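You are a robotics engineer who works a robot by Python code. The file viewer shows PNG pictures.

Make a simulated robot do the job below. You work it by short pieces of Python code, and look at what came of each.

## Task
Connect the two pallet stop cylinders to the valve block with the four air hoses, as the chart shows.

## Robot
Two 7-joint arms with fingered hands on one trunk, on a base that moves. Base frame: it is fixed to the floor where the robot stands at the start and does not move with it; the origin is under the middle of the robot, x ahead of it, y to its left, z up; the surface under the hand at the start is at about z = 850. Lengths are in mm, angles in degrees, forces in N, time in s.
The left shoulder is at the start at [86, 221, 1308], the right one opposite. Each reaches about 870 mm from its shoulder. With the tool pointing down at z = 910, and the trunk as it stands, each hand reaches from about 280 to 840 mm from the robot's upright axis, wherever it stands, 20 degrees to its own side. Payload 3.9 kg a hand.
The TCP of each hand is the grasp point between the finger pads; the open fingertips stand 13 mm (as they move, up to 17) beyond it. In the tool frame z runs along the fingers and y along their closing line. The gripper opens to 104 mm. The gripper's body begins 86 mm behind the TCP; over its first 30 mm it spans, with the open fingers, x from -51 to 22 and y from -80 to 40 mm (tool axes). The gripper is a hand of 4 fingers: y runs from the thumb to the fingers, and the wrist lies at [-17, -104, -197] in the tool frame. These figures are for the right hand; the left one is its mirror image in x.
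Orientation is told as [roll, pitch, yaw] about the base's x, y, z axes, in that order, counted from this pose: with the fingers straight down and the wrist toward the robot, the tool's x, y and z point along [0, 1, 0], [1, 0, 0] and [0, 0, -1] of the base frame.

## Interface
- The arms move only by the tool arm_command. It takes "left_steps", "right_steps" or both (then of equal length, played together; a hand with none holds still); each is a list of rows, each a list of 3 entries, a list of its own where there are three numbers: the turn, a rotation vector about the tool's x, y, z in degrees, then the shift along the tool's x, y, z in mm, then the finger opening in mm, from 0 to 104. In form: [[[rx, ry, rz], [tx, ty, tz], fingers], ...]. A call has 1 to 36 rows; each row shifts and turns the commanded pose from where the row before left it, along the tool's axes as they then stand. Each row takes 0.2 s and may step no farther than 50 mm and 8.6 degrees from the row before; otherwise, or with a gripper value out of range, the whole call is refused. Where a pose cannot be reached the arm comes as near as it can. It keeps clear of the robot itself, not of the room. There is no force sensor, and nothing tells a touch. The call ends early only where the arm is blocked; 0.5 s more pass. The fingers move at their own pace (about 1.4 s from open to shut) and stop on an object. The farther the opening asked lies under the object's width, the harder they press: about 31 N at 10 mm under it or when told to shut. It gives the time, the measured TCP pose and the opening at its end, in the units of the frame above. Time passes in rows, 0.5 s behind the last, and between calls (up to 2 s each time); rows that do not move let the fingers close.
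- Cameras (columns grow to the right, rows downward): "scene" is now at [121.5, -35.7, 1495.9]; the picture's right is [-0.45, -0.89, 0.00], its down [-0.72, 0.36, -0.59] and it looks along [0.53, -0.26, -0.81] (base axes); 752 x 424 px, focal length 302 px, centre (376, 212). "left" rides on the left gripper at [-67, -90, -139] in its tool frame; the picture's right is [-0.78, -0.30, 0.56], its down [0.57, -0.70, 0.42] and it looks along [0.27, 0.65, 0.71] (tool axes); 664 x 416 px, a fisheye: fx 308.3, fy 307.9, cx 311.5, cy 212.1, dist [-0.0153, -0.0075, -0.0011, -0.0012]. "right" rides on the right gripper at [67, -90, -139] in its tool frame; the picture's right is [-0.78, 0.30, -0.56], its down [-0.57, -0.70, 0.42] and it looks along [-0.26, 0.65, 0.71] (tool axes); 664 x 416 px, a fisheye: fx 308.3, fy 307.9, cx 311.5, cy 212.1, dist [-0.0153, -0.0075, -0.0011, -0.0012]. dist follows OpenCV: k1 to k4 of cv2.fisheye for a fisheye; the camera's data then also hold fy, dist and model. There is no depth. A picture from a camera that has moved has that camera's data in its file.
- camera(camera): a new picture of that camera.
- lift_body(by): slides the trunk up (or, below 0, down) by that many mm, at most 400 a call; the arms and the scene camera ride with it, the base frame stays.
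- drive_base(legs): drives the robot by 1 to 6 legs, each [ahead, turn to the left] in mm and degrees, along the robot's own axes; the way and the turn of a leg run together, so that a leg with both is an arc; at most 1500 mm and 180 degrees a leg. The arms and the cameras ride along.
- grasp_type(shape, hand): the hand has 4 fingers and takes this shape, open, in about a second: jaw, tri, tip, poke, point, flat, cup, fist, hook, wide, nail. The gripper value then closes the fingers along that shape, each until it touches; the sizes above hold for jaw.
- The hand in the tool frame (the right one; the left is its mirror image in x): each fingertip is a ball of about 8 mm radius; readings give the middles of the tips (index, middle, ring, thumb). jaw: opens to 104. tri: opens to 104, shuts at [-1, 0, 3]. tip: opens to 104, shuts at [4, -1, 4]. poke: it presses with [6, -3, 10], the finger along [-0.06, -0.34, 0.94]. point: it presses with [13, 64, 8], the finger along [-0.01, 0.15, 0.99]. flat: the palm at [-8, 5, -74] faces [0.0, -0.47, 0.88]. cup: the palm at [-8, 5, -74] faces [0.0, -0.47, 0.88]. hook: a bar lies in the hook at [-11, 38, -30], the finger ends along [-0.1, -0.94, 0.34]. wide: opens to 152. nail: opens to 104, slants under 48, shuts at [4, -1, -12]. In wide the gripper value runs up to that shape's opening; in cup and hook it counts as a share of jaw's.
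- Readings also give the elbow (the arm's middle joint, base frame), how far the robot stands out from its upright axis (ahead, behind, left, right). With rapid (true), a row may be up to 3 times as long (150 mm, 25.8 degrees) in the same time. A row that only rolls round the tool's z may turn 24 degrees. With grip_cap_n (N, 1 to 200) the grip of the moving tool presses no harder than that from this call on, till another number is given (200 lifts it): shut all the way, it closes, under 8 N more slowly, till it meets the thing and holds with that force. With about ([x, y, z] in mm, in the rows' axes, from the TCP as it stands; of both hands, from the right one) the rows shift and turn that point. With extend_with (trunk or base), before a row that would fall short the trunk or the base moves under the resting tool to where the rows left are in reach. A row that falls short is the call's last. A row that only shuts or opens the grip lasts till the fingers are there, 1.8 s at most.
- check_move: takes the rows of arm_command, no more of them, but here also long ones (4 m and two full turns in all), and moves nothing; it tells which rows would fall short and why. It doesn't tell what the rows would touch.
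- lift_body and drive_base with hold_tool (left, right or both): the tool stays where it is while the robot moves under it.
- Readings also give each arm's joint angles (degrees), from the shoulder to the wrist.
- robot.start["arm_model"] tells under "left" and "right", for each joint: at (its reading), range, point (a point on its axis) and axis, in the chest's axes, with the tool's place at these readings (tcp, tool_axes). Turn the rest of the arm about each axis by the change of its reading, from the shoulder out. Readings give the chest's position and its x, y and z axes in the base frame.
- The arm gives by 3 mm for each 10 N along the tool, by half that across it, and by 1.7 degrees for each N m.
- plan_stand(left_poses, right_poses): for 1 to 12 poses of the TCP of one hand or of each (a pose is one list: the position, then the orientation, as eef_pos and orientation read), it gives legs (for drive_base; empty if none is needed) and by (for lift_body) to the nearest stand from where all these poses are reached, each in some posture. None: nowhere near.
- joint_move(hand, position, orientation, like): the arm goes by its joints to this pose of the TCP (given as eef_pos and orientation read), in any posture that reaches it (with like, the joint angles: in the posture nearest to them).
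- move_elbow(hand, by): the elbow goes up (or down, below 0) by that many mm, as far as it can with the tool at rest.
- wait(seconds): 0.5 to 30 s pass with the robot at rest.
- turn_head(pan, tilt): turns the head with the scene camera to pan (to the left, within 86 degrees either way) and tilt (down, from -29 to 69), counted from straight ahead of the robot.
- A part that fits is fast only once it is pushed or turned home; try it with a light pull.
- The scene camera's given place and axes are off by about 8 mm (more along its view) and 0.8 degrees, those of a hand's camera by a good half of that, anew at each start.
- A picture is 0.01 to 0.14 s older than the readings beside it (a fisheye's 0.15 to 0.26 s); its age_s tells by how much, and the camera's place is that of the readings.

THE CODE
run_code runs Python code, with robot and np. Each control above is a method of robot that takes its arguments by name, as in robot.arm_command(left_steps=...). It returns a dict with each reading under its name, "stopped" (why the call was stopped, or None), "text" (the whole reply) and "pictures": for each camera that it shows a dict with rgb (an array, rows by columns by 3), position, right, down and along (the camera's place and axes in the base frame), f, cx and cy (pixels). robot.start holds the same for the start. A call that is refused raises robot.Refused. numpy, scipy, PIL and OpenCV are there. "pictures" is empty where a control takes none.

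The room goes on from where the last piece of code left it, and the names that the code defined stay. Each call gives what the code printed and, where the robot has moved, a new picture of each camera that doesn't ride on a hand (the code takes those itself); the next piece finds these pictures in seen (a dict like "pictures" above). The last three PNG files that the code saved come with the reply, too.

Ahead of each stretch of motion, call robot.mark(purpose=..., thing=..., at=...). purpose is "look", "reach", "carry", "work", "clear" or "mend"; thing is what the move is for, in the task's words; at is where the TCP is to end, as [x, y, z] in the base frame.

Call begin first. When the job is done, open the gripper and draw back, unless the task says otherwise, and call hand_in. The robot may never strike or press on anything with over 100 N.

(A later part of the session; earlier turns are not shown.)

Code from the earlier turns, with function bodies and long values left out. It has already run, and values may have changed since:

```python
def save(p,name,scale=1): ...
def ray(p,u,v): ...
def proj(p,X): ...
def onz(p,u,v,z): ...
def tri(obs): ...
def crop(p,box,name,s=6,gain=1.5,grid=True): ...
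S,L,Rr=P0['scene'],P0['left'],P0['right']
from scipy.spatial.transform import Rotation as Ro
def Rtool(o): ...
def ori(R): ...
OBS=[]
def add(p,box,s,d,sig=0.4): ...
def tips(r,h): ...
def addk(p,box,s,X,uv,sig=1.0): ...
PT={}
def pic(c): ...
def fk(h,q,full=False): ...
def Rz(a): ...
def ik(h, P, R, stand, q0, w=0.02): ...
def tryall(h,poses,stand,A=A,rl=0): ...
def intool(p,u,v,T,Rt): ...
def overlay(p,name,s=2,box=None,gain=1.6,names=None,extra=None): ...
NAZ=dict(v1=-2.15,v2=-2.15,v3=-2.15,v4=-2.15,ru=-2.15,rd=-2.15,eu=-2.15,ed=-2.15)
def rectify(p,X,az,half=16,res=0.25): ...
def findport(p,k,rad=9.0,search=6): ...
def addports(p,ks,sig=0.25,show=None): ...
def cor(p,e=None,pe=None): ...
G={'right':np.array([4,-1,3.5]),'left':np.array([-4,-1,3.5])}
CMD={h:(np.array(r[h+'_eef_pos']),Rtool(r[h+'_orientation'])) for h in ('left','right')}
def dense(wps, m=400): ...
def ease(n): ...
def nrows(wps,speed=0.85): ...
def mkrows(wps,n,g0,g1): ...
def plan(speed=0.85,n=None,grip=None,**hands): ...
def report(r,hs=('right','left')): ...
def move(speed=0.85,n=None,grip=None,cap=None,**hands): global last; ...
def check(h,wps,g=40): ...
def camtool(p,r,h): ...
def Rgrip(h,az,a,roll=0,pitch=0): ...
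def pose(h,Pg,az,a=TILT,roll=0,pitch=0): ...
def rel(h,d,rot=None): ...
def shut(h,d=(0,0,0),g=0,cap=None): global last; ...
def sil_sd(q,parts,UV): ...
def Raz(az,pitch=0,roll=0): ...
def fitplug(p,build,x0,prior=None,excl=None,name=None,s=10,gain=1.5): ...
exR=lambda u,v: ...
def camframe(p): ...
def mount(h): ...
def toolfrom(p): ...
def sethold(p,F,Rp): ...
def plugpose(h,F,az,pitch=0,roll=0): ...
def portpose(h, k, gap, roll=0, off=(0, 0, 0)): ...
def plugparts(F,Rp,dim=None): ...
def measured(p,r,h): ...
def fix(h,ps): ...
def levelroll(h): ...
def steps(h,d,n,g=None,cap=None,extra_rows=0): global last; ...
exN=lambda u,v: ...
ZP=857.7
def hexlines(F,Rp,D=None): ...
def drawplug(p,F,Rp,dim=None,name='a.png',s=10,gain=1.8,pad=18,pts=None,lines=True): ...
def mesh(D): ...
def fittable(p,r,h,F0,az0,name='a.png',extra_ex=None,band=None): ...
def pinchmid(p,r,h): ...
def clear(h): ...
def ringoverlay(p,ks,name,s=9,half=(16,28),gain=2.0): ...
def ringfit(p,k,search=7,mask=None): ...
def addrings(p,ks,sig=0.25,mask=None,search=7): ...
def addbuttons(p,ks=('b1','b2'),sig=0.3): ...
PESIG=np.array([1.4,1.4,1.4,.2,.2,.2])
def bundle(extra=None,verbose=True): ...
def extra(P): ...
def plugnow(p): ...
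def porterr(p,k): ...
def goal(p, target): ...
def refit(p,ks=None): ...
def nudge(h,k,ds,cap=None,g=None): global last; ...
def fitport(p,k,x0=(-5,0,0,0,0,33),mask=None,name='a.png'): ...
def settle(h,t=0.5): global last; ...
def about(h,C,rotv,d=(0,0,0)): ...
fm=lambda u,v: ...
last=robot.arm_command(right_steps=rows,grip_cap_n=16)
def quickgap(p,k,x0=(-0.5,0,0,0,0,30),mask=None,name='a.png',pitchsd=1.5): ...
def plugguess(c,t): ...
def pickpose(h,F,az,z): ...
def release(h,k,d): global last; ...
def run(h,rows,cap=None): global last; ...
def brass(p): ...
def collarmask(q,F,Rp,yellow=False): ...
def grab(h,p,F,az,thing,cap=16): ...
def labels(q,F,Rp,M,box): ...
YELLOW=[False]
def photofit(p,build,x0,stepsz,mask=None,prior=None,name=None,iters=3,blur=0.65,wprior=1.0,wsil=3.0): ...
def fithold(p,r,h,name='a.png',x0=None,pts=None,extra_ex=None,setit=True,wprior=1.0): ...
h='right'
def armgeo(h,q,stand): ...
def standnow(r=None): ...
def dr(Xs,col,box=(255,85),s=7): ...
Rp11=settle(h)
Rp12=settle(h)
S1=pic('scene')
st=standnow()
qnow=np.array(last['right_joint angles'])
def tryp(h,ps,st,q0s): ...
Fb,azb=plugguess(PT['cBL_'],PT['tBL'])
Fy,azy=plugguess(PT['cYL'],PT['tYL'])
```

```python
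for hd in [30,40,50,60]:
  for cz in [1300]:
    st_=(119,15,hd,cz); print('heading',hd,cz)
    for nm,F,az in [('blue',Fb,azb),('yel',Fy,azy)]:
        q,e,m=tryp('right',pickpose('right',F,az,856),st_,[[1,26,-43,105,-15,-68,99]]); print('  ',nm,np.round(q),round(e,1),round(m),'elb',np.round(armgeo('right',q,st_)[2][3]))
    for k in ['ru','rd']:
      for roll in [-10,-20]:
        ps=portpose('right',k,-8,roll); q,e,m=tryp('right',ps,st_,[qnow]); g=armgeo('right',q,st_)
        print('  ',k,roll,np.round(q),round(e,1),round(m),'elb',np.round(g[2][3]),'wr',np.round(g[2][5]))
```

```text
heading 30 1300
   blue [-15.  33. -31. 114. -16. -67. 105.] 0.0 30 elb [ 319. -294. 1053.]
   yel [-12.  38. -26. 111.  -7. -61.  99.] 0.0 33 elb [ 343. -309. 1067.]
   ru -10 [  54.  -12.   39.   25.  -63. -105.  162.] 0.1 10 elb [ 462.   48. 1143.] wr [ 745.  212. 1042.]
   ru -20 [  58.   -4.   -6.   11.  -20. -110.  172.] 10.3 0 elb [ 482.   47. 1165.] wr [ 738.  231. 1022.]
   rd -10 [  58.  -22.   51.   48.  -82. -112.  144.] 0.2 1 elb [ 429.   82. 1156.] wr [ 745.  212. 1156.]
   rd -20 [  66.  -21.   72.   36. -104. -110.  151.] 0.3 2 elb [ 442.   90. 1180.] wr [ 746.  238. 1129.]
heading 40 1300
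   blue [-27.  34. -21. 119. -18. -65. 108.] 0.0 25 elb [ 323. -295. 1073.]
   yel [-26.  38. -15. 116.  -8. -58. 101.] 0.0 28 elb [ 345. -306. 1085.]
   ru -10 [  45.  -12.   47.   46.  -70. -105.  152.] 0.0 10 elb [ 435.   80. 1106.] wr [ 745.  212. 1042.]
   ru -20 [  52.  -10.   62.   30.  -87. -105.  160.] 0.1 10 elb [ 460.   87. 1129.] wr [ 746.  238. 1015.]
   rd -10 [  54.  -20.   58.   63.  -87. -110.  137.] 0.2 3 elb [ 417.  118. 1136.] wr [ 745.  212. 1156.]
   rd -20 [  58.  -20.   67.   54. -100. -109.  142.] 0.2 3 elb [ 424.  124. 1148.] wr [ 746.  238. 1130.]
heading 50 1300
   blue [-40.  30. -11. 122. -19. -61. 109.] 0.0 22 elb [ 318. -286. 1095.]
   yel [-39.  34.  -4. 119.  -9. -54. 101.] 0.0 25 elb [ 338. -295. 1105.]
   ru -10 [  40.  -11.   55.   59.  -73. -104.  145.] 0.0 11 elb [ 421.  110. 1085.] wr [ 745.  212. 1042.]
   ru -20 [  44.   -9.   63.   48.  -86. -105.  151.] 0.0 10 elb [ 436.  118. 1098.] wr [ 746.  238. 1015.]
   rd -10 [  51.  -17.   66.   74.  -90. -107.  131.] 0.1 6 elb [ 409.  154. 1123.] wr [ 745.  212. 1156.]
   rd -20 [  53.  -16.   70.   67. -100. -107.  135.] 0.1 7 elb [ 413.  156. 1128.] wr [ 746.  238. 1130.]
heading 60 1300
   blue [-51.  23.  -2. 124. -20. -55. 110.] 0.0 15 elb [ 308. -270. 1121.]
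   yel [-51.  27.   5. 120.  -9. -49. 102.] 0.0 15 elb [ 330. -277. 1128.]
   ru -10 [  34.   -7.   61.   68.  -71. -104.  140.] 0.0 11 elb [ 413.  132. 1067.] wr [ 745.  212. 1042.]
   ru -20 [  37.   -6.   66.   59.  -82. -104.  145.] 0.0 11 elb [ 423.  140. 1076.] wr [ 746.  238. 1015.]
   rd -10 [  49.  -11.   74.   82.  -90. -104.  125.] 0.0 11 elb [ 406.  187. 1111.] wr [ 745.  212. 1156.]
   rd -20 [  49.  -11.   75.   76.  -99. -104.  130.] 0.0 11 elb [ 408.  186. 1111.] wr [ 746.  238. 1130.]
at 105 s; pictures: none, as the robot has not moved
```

```python
Lx=pic('left'); crop(Lx,(380,180,664,416),'a.png',s=4,gain=3.0)
crop(S1,(80,250,520,424),'b.png',s=3,gain=3.5)
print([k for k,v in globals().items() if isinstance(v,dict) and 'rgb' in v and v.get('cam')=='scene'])
print(robot.start.keys())
crop(robot.start['pictures']['scene'],(0,0,752,424),'c.png',s=2,gain=2.5)
```

```text
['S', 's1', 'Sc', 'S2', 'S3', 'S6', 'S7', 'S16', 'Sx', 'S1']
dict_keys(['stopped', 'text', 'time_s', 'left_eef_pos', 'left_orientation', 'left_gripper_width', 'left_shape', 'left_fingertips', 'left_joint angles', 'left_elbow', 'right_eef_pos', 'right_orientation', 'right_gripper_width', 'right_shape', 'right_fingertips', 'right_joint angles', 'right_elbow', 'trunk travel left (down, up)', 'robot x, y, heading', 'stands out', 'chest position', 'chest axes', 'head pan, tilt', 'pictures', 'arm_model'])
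at 105 s; pictures: a.png, b.png, c.png
```

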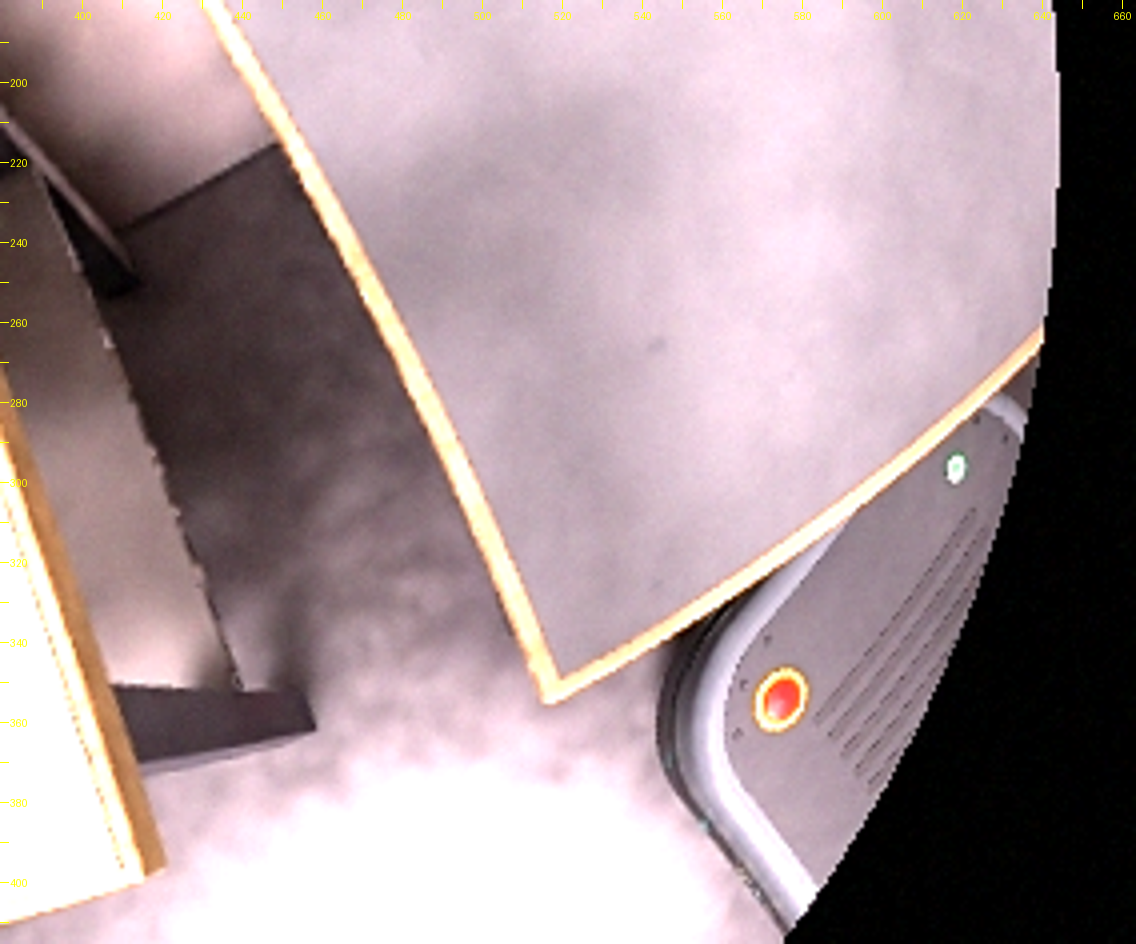

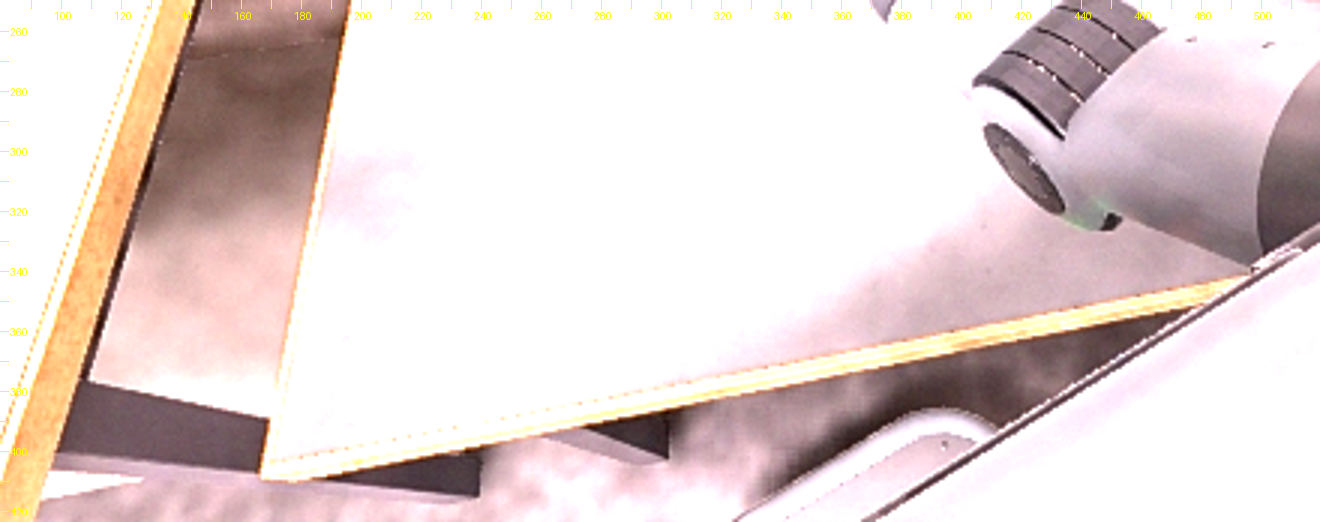

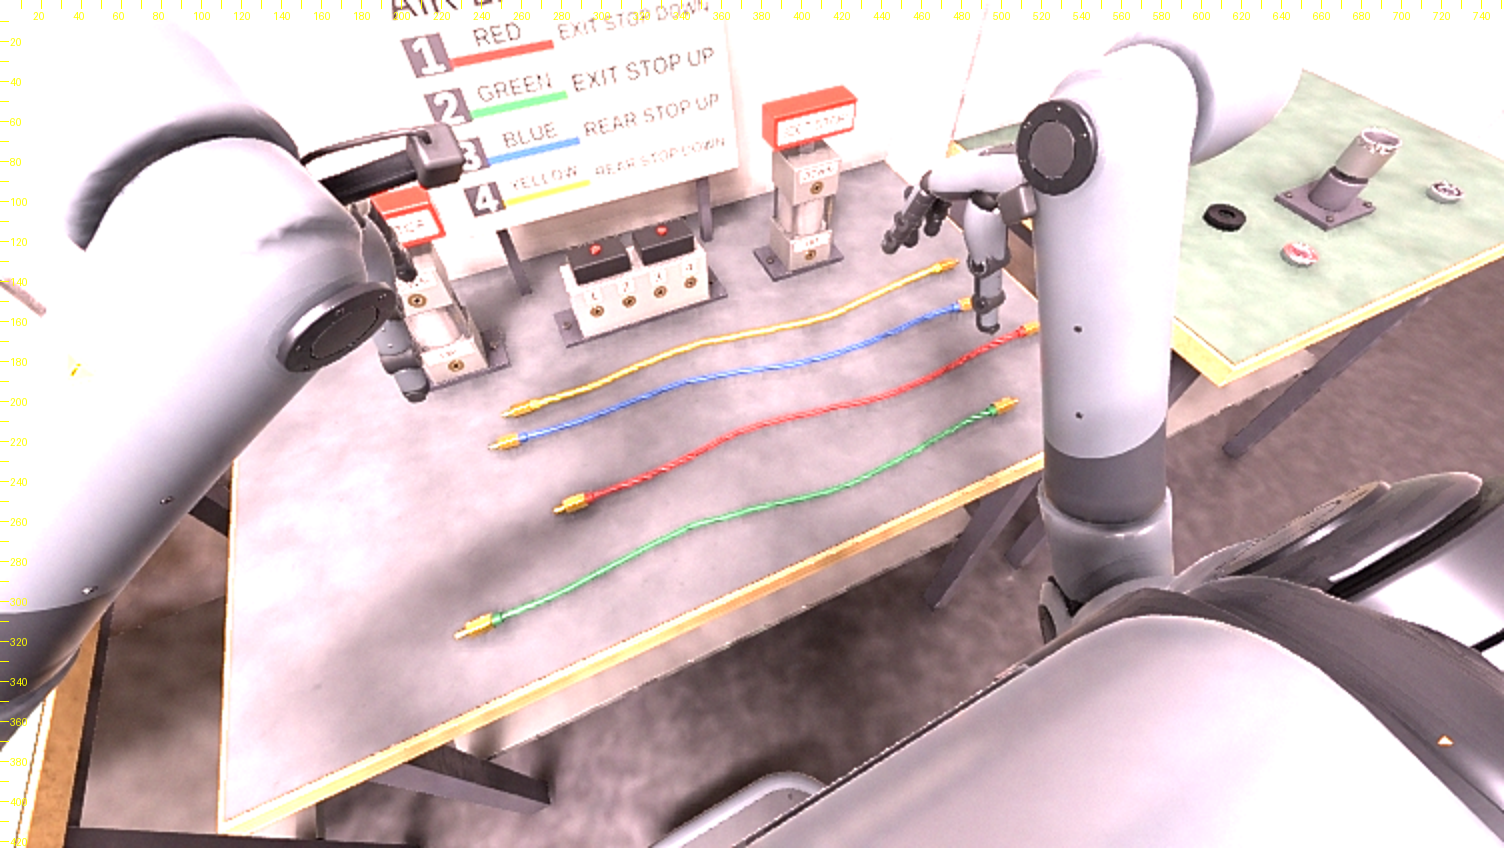

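```python
bx,by,bh=last['robot x, y, heading']; print(bx,by,bh)
ql=cor(Lx); B=Rz(bh)
L2=lambda X,Y:(380+X/4-.5,180+Y/4-.5)
feat=dict(s1=(767,638),s2=(744,685),s3=(738,734),r1=(976,419),r2=(1005,438),estop=(781,699),led=(956,467),
          o1=(750,590),o2=(690,625),o3=(660,690),o4=(658,750),o5=(675,795),o6=(780,935),e1=(1000,397),e2=(1025,415),f1=(830,525))
for z in [200,250,300,350]:
    print(z,{k:np.round(B.T@(onz(ql,*L2(*v),z)-[bx,by,0]))[:2].tolist() for k,v in feat.items()})
q0=cor(S) if 'S' in globals() else None
p0=dict(robot.start['pictures']['scene']); 
for z in [0,150,200,250,300]:
    print('shelf z',z,[np.round(onz(p0,u,v,z)).tolist() for u,v in [(247,378),(360,321),(482,266)]])
print('leg feet',[np.round(onz(p0,u,v,0)).tolist() for u,v in [(275,401),(275,388),(466,304),(462,299)]])
for z in [200,250,300,350]:
    print(z,[np.round(onz(p0,u,v,z))[:2].tolist() for u,v in [(330,421),(360,399),(380,388),(392,386),(403,388),(411,394),(395,398)]])
```

```text
116.8 12.4 15.2
200 {'s1': [188.0, 88.0], 's2': [174.0, 127.0], 's3': [146.0, 156.0], 'r1': [148.0, -183.0], 'r2': [109.0, -193.0], 'estop': [137.0, 111.0], 'led': [139.0, -138.0], 'o1': [231.0, 73.0], 'o2': [252.0, 130.0], 'o3': [231.0, 183.0], 'o4': [192.0, 215.0], 'o5': [149.0, 226.0], 'o6': [-37.0, 226.0], 'e1': [138.0, -215.0], 'e2': [103.0, -223.0], 'f1': [211.0, -16.0]}
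250 {'s1': [196.0, 98.0], 's2': [182.0, 135.0], 's3': [155.0, 163.0], 'r1': [157.0, -161.0], 'r2': [120.0, -170.0], 'estop': [147.0, 119.0], 'led': [148.0, -118.0], 'o1': [237.0, 83.0], 'o2': [257.0, 138.0], 'o3': [236.0, 188.0], 'o4': [199.0, 218.0], 'o5': [158.0, 230.0], 'o6': [-19.0, 230.0], 'e1': [147.0, -192.0], 'e2': [114.0, -199.0], 'f1': [217.0, -1.0]}
300 {'s1': [203.0, 107.0], 's2': [190.0, 143.0], 's3': [164.0, 169.0], 'r1': [166.0, -138.0], 'r2': [131.0, -148.0], 'estop': [157.0, 128.0], 'led': [158.0, -98.0], 'o1': [242.0, 94.0], 'o2': [261.0, 145.0], 'o3': [242.0, 193.0], 'o4': [206.0, 222.0], 'o5': [167.0, 233.0], 'o6': [-1.0, 233.0], 'e1': [157.0, -168.0], 'e2': [125.0, -175.0], 'f1': [223.0, 13.0]}
350 {'s1': [210.0, 117.0], 's2': [198.0, 151.0], 's3': [174.0, 176.0], 'r1': [176.0, -116.0], 'r2': [142.0, -125.0], 'estop': [167.0, 137.0], 'led': [167.0, -78.0], 'o1': [248.0, 104.0], 'o2': [266.0, 153.0], 'o3': [247.0, 199.0], 'o4': [213.0, 226.0], 'o5': [176.0, 236.0], 'o6': [16.0, 236.0], 'e1': [167.0, -145.0], 'e2': [137.0, -151.0], 'f1': [230.0, 28.0]}
shelf z 0 [[551.0, 381.0, 0.0], [553.0, -164.0, 0.0], [523.0, -879.0, 0.0]]
shelf z 150 [[508.0, 339.0, 150.0], [510.0, -151.0, 150.0], [483.0, -794.0, 150.0]]
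shelf z 200 [[494.0, 325.0, 200.0], [495.0, -147.0, 200.0], [470.0, -766.0, 200.0]]
shelf z 250 [[479.0, 311.0, 250.0], [481.0, -143.0, 250.0], [456.0, -738.0, 250.0]]
shelf z 300 [[465.0, 297.0, 300.0], [466.0, -138.0, 300.0], [443.0, -710.0, 300.0]]
leg feet [[412.0, 294.0, 0.0], [459.0, 281.0, 0.0], [391.0, -675.0, 0.0], [421.0, -672.0, 0.0]]
200 [[228.0, 93.0], [241.0, -30.0], [239.0, -111.0], [225.0, -154.0], [201.0, -188.0], [171.0, -205.0], [186.0, -146.0]]
250 [[224.0, 88.0], [236.0, -30.0], [235.0, -108.0], [221.0, -150.0], [198.0, -182.0], [169.0, -198.0], [184.0, -142.0]]
300 [[220.0, 83.0], [232.0, -30.0], [230.0, -105.0], [217.0, -145.0], [195.0, -176.0], [167.0, -192.0], [181.0, -137.0]]
350 [[216.0, 78.0], [227.0, -31.0], [226.0, -102.0], [213.0, -140.0], [192.0, -170.0], [165.0, -185.0], [179.0, -133.0]]
at 105 s; pictures: none, as the robot has not moved
```

```python
h='right'
TURN=40
c0=np.array([last['robot x, y, heading'][0],last['robot x, y, heading'][1],0])
hov=pickpose(h,Fb,azb,857+75)
Q=Rz(-TURN); pre=(c0+Q@(hov[0]-c0),Q@hov[1]); print(pre[0])
P,R=CMD[h]; Rn=Raz(NAZ['v1'])
r0=(P+Rn@[2.5,.6,0],R); r1=(r0[0]+Rn@[-10,0,1],R); r2=(r0[0]+Rn@[-22,3,32],R); r3=(r0[0]+Rn@[-70,-25,55],R@Rz(-8))
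check(h,[r0,r1,r2,r3,pre],16)
```

```text
[ 527.9 -316.2  918.7]
right hand would fall short: row 4 (row 4: the arm would meet the robot's body; short by 34.0 mm and 5.0 degrees; another posture of the arm reaches the last pose; with extend_with the robot looks for a place from which the rows are in reach)
right fingertips at the last pose, as now bent (base frame): [[534.0, -323.0, 931.0], [500.0, -332.0, 968.0], [480.0, -338.0, 968.0], [515.0, -312.0, 932.0]]
at 105 s; pictures: scene
```

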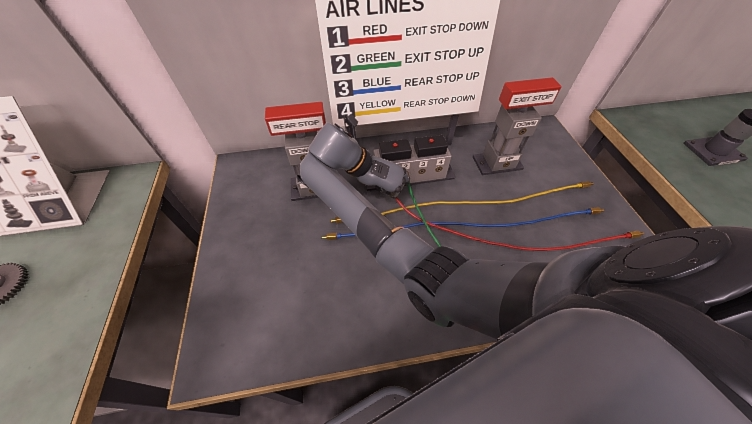

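```python
def gp(ps,h='right'): return ps[0]+ps[1]@G[h]
def mid(a,b,tp,tr,dz=0,h='right'):
    Rm=Ro.from_rotvec(Ro.from_matrix(b[1]@a[1].T).as_rotvec()*tr).as_matrix()@a[1]
    g=gp(a,h)*(1-tp)+gp(b,h)*tp+[0,0,dz]; return (g-Rm@G[h],Rm)
for tp,tr in [(.2,.5),(.1,.6),(.3,.8)]:
    m_=mid(r2,pre,tp,tr,15); print(tp,tr,m_[0]); check(h,[r0,r1,r2,m_,pre],16)
print('direct to hover, no turn'); m_=mid(r2,hov,.3,.5,15); check(h,[r0,r1,r2,m_,hov],16)
```

```text
0.2 0.5 [ 682.6 -159.6  935.7]
every row is in reach
right fingertips at the last pose, as now bent (base frame): [[534.0, -323.0, 931.0], [500.0, -332.0, 968.0], [480.0, -338.0, 968.0], [515.0, -312.0, 932.0]]
0.1 0.6 [ 702.3 -139.8  935.9]
every row is in reach
right fingertips at the last pose, as now bent (base frame): [[534.0, -323.0, 931.0], [500.0, -332.0, 968.0], [480.0, -338.0, 968.0], [515.0, -312.0, 932.0]]
0.3 0.8 [ 663.8 -178.8  935.4]
every row is in reach
right fingertips at the last pose, as now bent (base frame): [[534.0, -323.0, 931.0], [500.0, -332.0, 969.0], [480.0, -338.0, 968.0], [515.0, -312.0, 932.0]]
direct to hover, no turn
every row is in reach
right fingertips at the last pose, as now bent (base frame): [[650.0, 24.0, 931.0], [630.0, -4.0, 969.0], [619.0, -22.0, 968.0], [629.0, 21.0, 932.0]]
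at 105 s; pictures: scene
```

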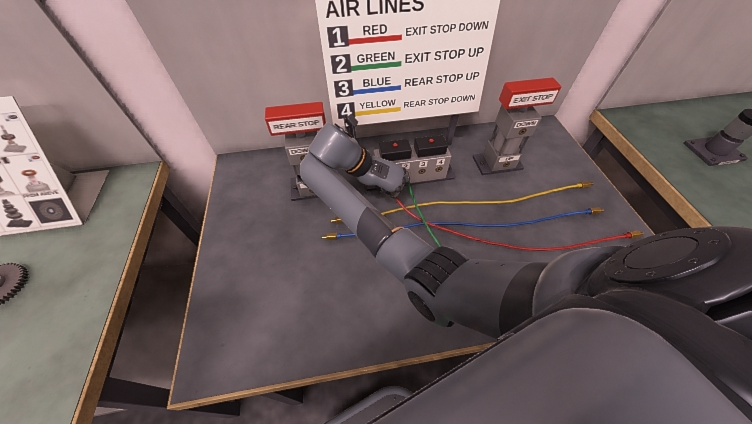

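```python
robot.mark(purpose='clear',thing='red hose plug in valve port 1',at=r2[0].tolist())
P,R=CMD[h]
run(h,[[[0,0,0],(R.T@(r0[0]-P)).tolist(),0],[[0,0,0],[0,0,0],15]]); CMD[h]=r0; print(last['right_gripper_width'])
m_=mid(r2,pre,.2,.5,15)
robot.mark(purpose='reach',thing='blue hose plug',at=pre[0].tolist())
rows=mkrows([r0,r1,r2,m_,pre],16,15,15)
for i,r_ in enumerate(rows): r_[2]=15 if i<7 else 24
print([np.round(np.linalg.norm(r_[1])) for r_ in rows],[np.round(np.linalg.norm(r_[0]),1) for r_ in rows])
```

```text
16.7
[np.float64(8.0), np.float64(15.0), np.float64(21.0), np.float64(10.0), np.float64(10.0), np.float64(12.0), np.float64(14.0), np.float64(19.0), np.float64(31.0), np.float64(33.0), np.float64(33.0), np.float64(33.0), np.float64(33.0), np.float64(25.0), np.float64(16.0), np.float64(8.0)] [np.float64(0.0), np.float64(0.0), np.float64(0.9), np.float64(5.7), np.float64(5.7), np.float64(5.7), np.float64(5.7), np.float64(5.7), np.float64(5.5), np.float64(4.5), np.float64(3.9), np.float64(3.5), np.float64(3.3), np.float64(2.3), np.float64(1.5), np.float64(0.7)]
at 107 s; pictures: scene
```

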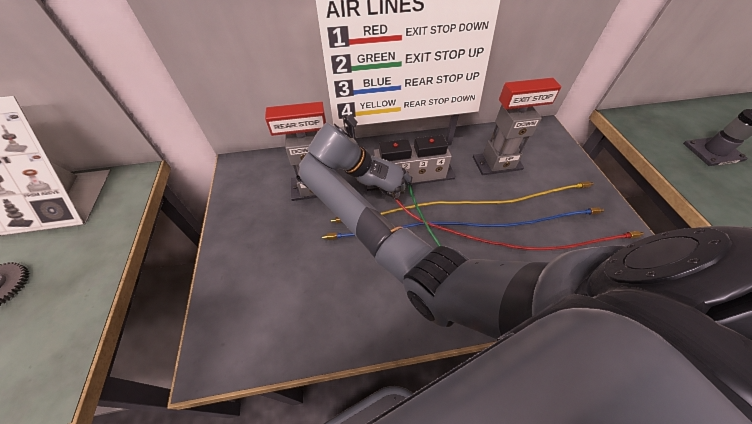

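```python
run(h,rows); CMD[h]=pre; report(last,[h])
Rq=pic('right'); overlay(Rq,'a.png',s=2,gain=1.6,names=['v1','v2','v3','v4','b1','b2','ru','rd','eu','ed'])
```

```text
right [ 527.1 -317.9  919.6] dP [-0.8 -1.7  0.9] dR [-0.07, -0.01, -0.06] w 24.0 q [-47.4, 20.2, 0.4, 136.6, -13.8, -67.1, 95.8] elb [65.1, -306.8, 1105.4]
   tips [8.6, 17.5, -11.7] [0.0, -21.1, -12.5]
t 111.3 stopped None chest [120.7, 16.8, 1299.8]
at 111 s; pictures: scene, a.png
```

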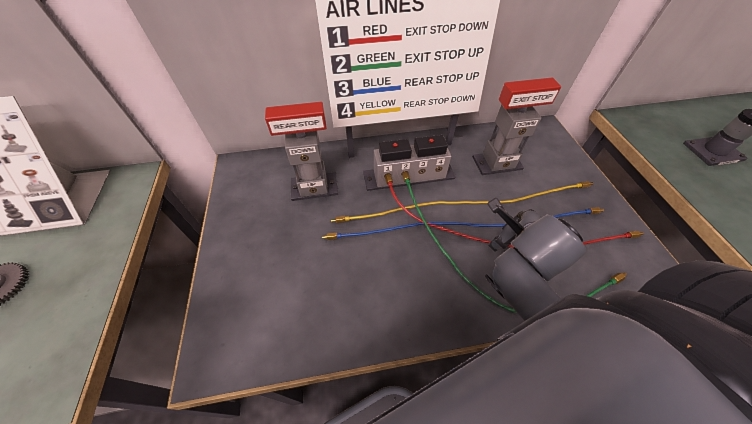

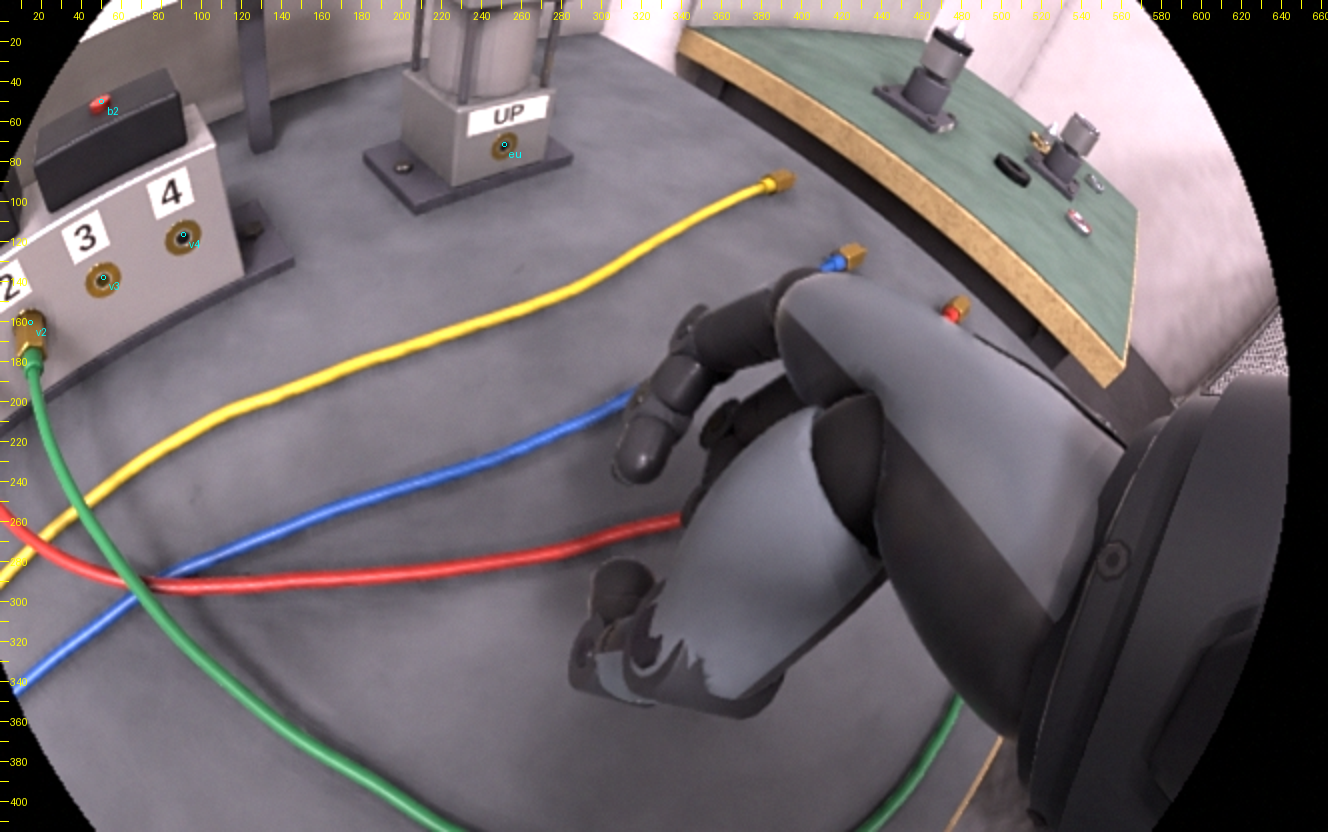

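```python
S17=pic('scene')
addrings(Rq,['v3','v4','eu']); addbuttons(Rq); refit(Rq)
robot.mark(purpose='reach',thing='blue hose plug',at=hov[0].tolist())
last=robot.drive_base(legs=[[0,TURN]]); print(last['stopped'],last['robot x, y, heading'])
last=robot.turn_head(pan=-55,tilt=52)
def resync(r=None):
    r=r or last
    for h_ in ('left','right'): CMD[h_]=(np.array(r[h_+'_eef_pos']),Rtool(r[h_+'_orientation']))
oldcmd=dict(CMD); resync(); report(last)
print(hov[0], np.degrees(Ro.from_matrix(CMD['right'][1]@hov[1].T).as_rotvec()))
B1=pic('right'); overlay(B1,'a.png',s=2,gain=1.6,names=['v1','v2','v3','v4','b1','b2','ru','rd','boltL','cBL_','tBL','cYL','tYL'])
```

```text
v3 [-0.5, 1.74] 0.89 True; v4 [-0.32, 1.54] 0.97 True; eu [0.03, 0.92] 0.97 True; 
b2 [-0.68, 1.5]; 
pe [1.15, -0.79, 0.15, 0.02, -0.09, -0.04] res [0.5, -0.1, -0.2, 0.1, -0.2, 0.1, -0.1, -0.2] true-cmd [-0.3 -2.6 -0.6]
None [123.5, 14.5, 56.1]
right [646.5  30.4 919.7] dP [0. 0. 0.] dR [0.0, 0.0, 0.0] w 24.0 q [-47.5, 20.4, 0.6, 136.6, -13.3, -66.8, 95.4] elb [295.9, -265.8, 1105.3]
   tips [8.6, 17.5, -11.7] [0.0, -21.1, -12.5]
left [  72.6  575.  1150.3] dP [0. 0. 0.] dR [0.0, 0.0, 0.0] w 98.2 q [-1.1, 43.6, 23.0, 141.2, 55.3, -101.0, 14.7] elb [-185.6, 330.8, 1098.8]
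   tips [-11.7, 58.3, 3.4] [-0.2, -60.1, 0.6]
t 115.1 stopped None chest [120.6, 16.6, 1302.0]
[642.9  24.9 918.7] [-0.   0.   1.1]
at 115 s; pictures: scene, a.png
```

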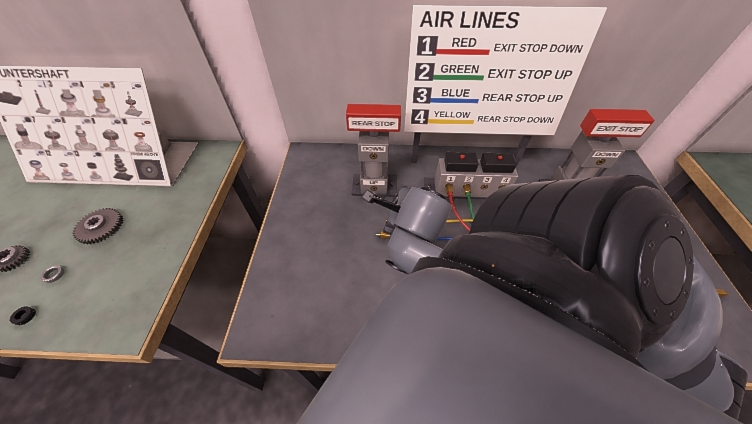

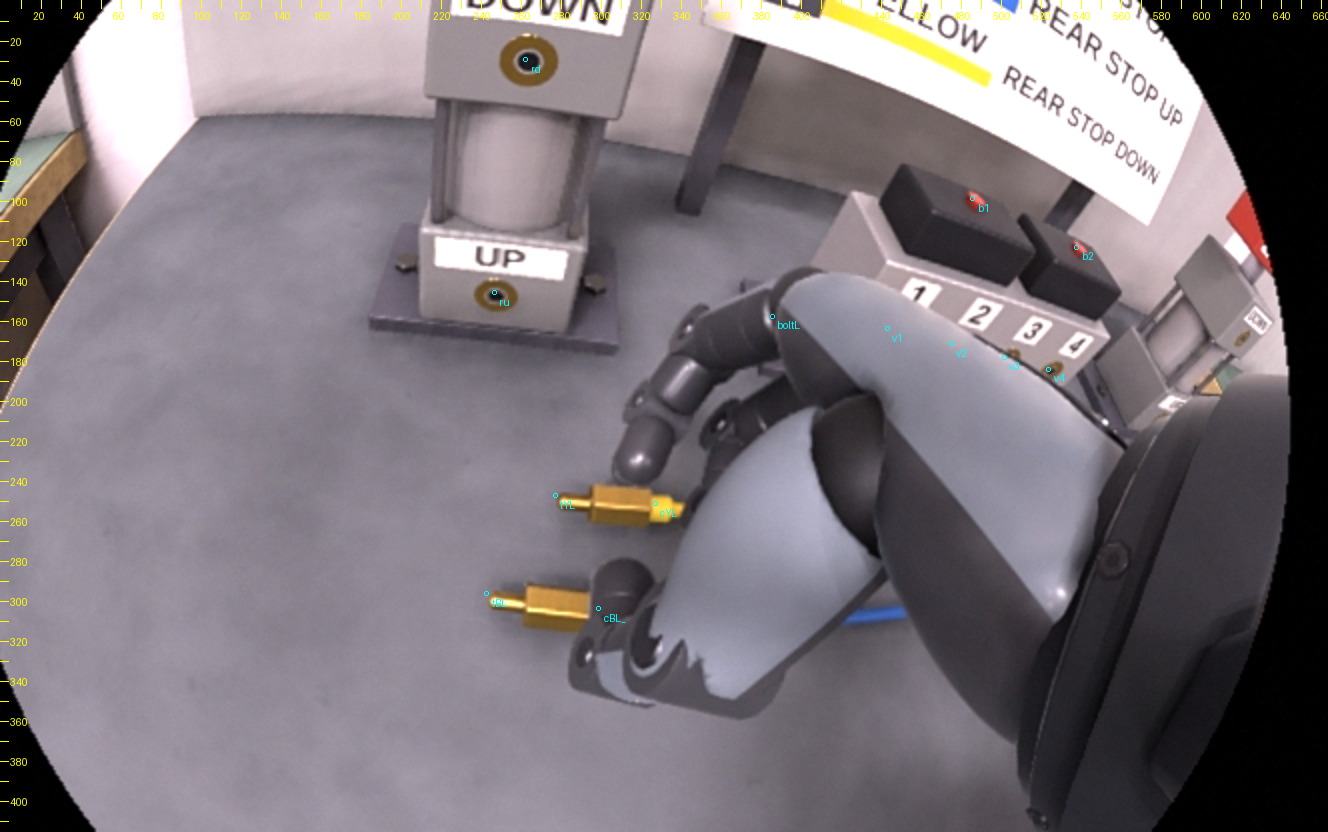

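```python
addrings(B1,['ru','rd','v4','ed']); addbuttons(B1); refit(B1)
crop(B1,(175,90,325,185),'a.png',s=9,gain=1.8)
crop(B1,(200,0,335,75),'b.png',s=10,gain=1.8)
print(PESIG)
```

```text
ru [0.91, 1.8] 0.97 True; rd [1.46, 0.85] 0.97 True; v4 [1.46, 0.86] 0.74 True; ed [1.08, 0.75] 0.95 True; 
b1 [1.29, 1.54]; b2 [1.14, 1.18]; 
pe [1.32, 0.83, -0.65, 0.07, -0.19, 0.02] res [0.6, -0.7, -0.6, 0.6, -0.6, 1.2, -0.7, -0.0, 0.8, -1.1, 0.6, -0.3] true-cmd [ 0.4  0.6 -1.7]
[1.4 1.4 1.4 0.2 0.2 0.2]
at 115 s; pictures: a.png, b.png
```

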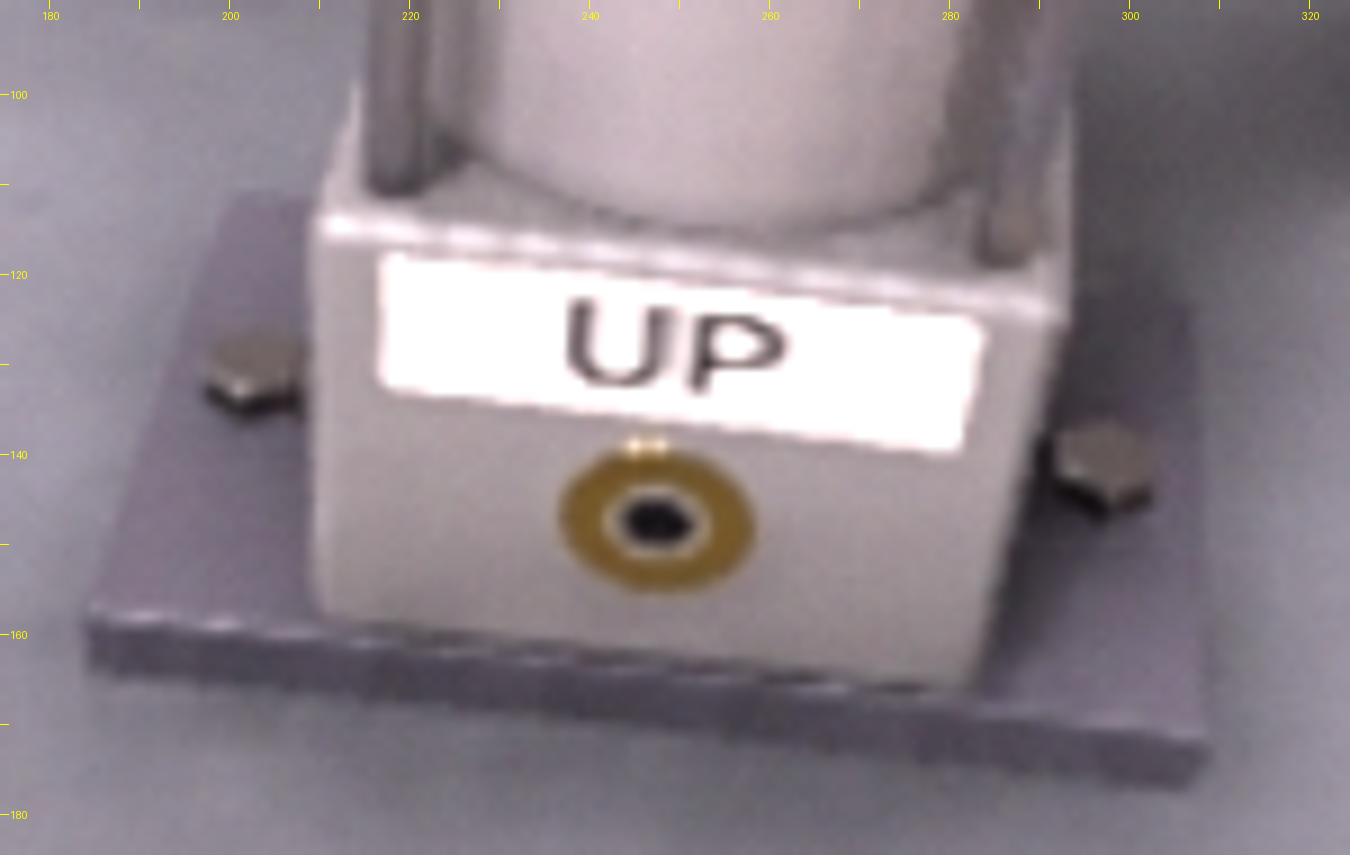

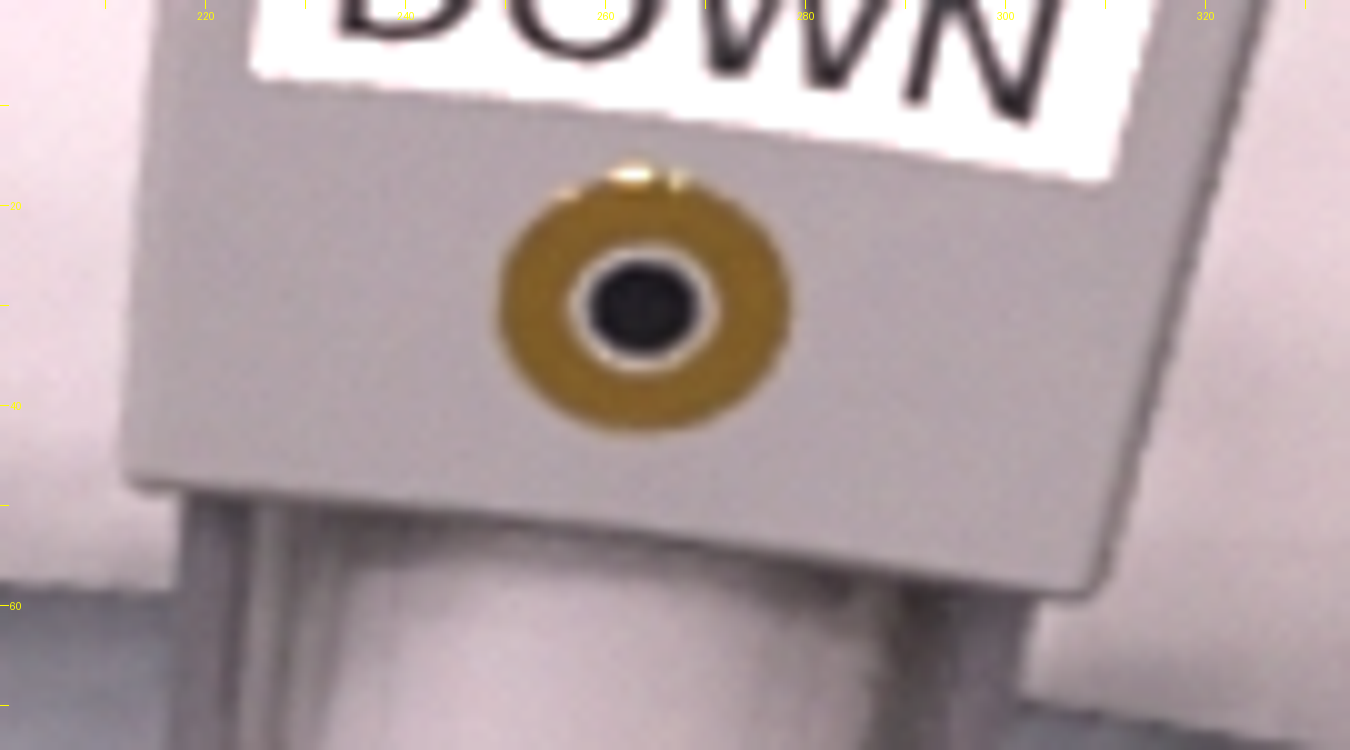

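```python
add(B1,(175,90),9,dict(rbL=(254,358),rbR=(1103,456),rlUa=(381,255),rlUb=(984,321),rlUc=(961,452),rlUd=(379,386)),0.3)
add(B1,(175,90),9,dict(rpFL=(86,616),rpFR=(1211,745),rcFL=(316,216),rcFR=(1068,306)),0.5)
add(B1,(200,0),10,dict(rlDd=(250,77),rlDc=(1109,185)),0.3)
add(B1,(200,0),10,dict(ruFL=(120,484),ruFR=(1104,598)),0.6)
qq=cor(B1); Rn=Raz(-2.3)
def onface(q,u,v,k,dx=0):
    a=onz(q,u,v,800)-q['position']; n=Raz(NAZ[k])[:,0]; t=((PT[k]+n*dx-q['position'])@n)/(a@n); return q['position']+a*t
for o in OBS:
    if o[0] is B1 and o[1][:2] in('rl','rc','ru') and len(o[1])>2:
        PT[o[1]]=onface(qq,o[2],o[3],'ru'); print(o[1],Rn.T@(PT[o[1]]-PT['ru']))
for o in OBS:
    if o[0] is B1 and o[1][:2] in('rb','rp'):
        PT[o[1]]=onz(qq,o[2],o[3],862 if o[1][1]=='b' else 858); print(o[1],Rn.T@(PT[o[1]]-PT['ru']))
YELLOW[0]=False
Fb,azb=fittable(B1,last,'right',Fb,azb,name='a.png')
YELLOW[0]=True
Fy,azy=fittable(B1,last,'right',Fy,azy,name='b.png')
YELLOW[0]=False
```

```text
rlUa [-0.1 28.9 30.7]
rlUb [  0.1 -28.2  31.2]
rlUc [  0.1 -28.7  14.3]
rlUd [-0.1 28.9 14.2]
rcFL [-0.1 35.2 34.7]
rcFR [  0.1 -35.6  34.4]
rlDd [ -0.1  28.5 128.8]
rlDc [  0.1 -28.9 128.9]
ruFL [-0.1 35.2 96.1]
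ruFR [  0.1 -35.8  96.8]
rbL [ 40.   51.3 -19.1]
rbR [ 40.2 -49.2 -19.1]
rpFL [  0.2  61.9 -23.1]
rpFR [ -0.  -62.1 -23.1]
table fit [644.76, 53.96, 83.08] 0.141 [644.81, 54.04, 83.74] 0.219
table fit [688.59, 26.59, 88.9] 0.266 [688.55, 27.4, 88.48] 0.152
at 115 s; pictures: a.png, b.png
```

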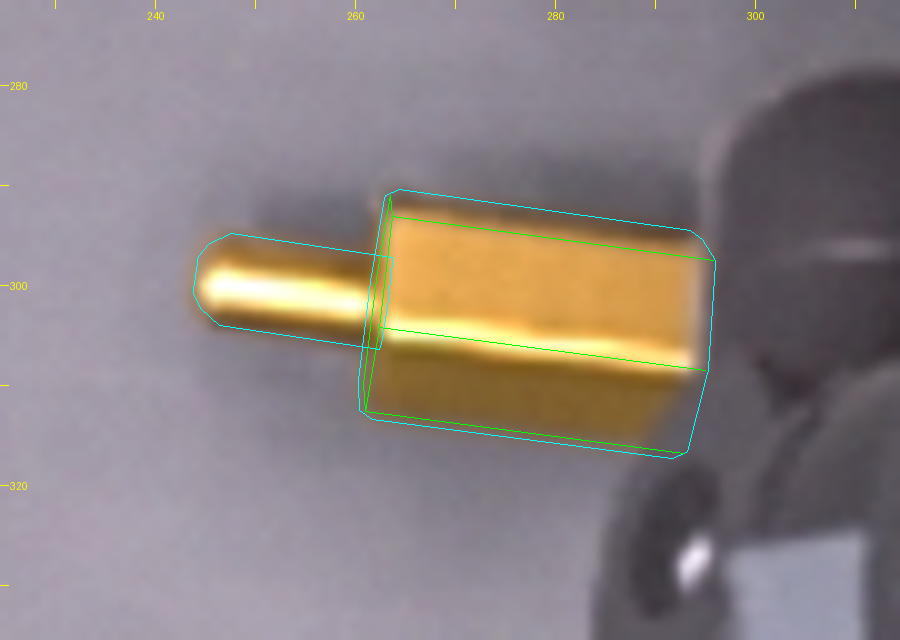

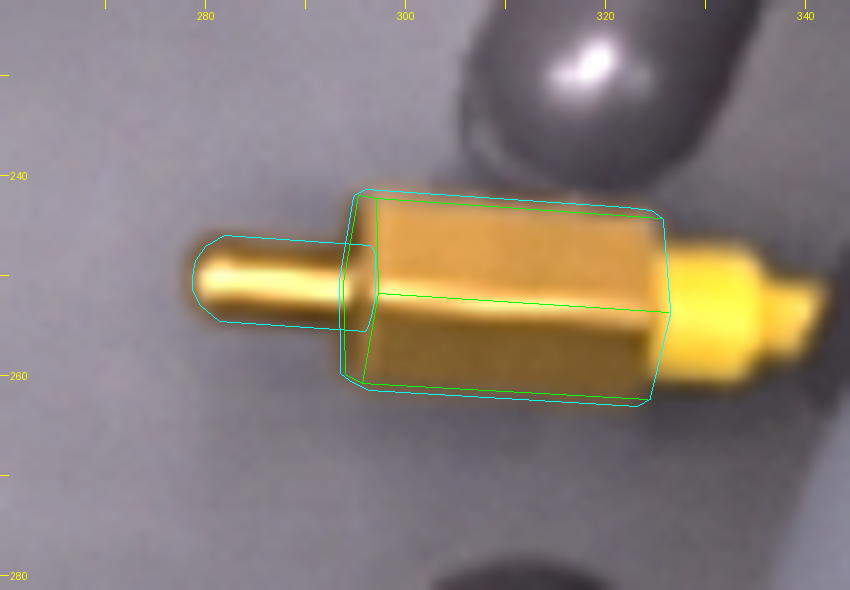

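```python
h='right'
tg=goal(B1,pickpose(h,Fb,azb,ZP+25))
robot.mark(purpose='reach',thing='blue hose plug',at=tg[0].tolist())
move(right=[tg],n=5,grip={h:22})
B2=settle(h); addrings(B2,['ru','rd']); addbuttons(B2); refit(B2)
Fb2,azb2=fittable(B2,last,h,Fb,azb,name='a.png')
overlay(B2,'b.png',s=2,gain=1.6,names=['ru','rd','b1','b2','rbL','rbR','rlUa','rlUb','rlUc','rlUd','rpFL','rpFR'])
```

```text
right [642.4  23.8 869.9] dP [ 0.1 -1.1 -1.2] dR [-0.07, -0.22, 0.28] w 22.9 q [-47.1, 16.8, -1.7, 128.6, -18.7, -60.1, 98.2] elb [278.3, -255.1, 1095.3]
   tips [8.6, 17.5, -11.7] [0.1, -19.9, -13.5]
t 116.4 stopped None chest [120.6, 16.6, 1302.0]
right [642.4  23.7 870.1] dP [ 0.1 -1.2 -1. ] dR [-0.07, -0.22, 0.28] w 22.9 q [-47.1, 16.8, -1.7, 128.6, -18.7, -60.1, 98.2] elb [278.3, -255.1, 1095.3]
   tips [8.6, 17.5, -11.7] [0.1, -19.9, -13.5]
t 116.9 stopped None chest [120.6, 16.6, 1302.0]
   chest x-axis [0.56, 0.8285, -0.0001]
ru [0.31, 0.98] 0.97 True; 
b1 [1.24, 1.41]; b2 [1.09, 1.59]; 
pe [1.28, 0.02, -0.02, -0.07, -0.02, 0.15] res [0.1, 0.0, -0.1, -0.0, -0.1, -0.2] true-cmd [ 0.2  0.1 -0.7]
table fit [644.61, 53.88, 84.33] 0.138 [644.6, 53.88, 84.58] 0.178
at 117 s; pictures: scene, a.png, b.png
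```

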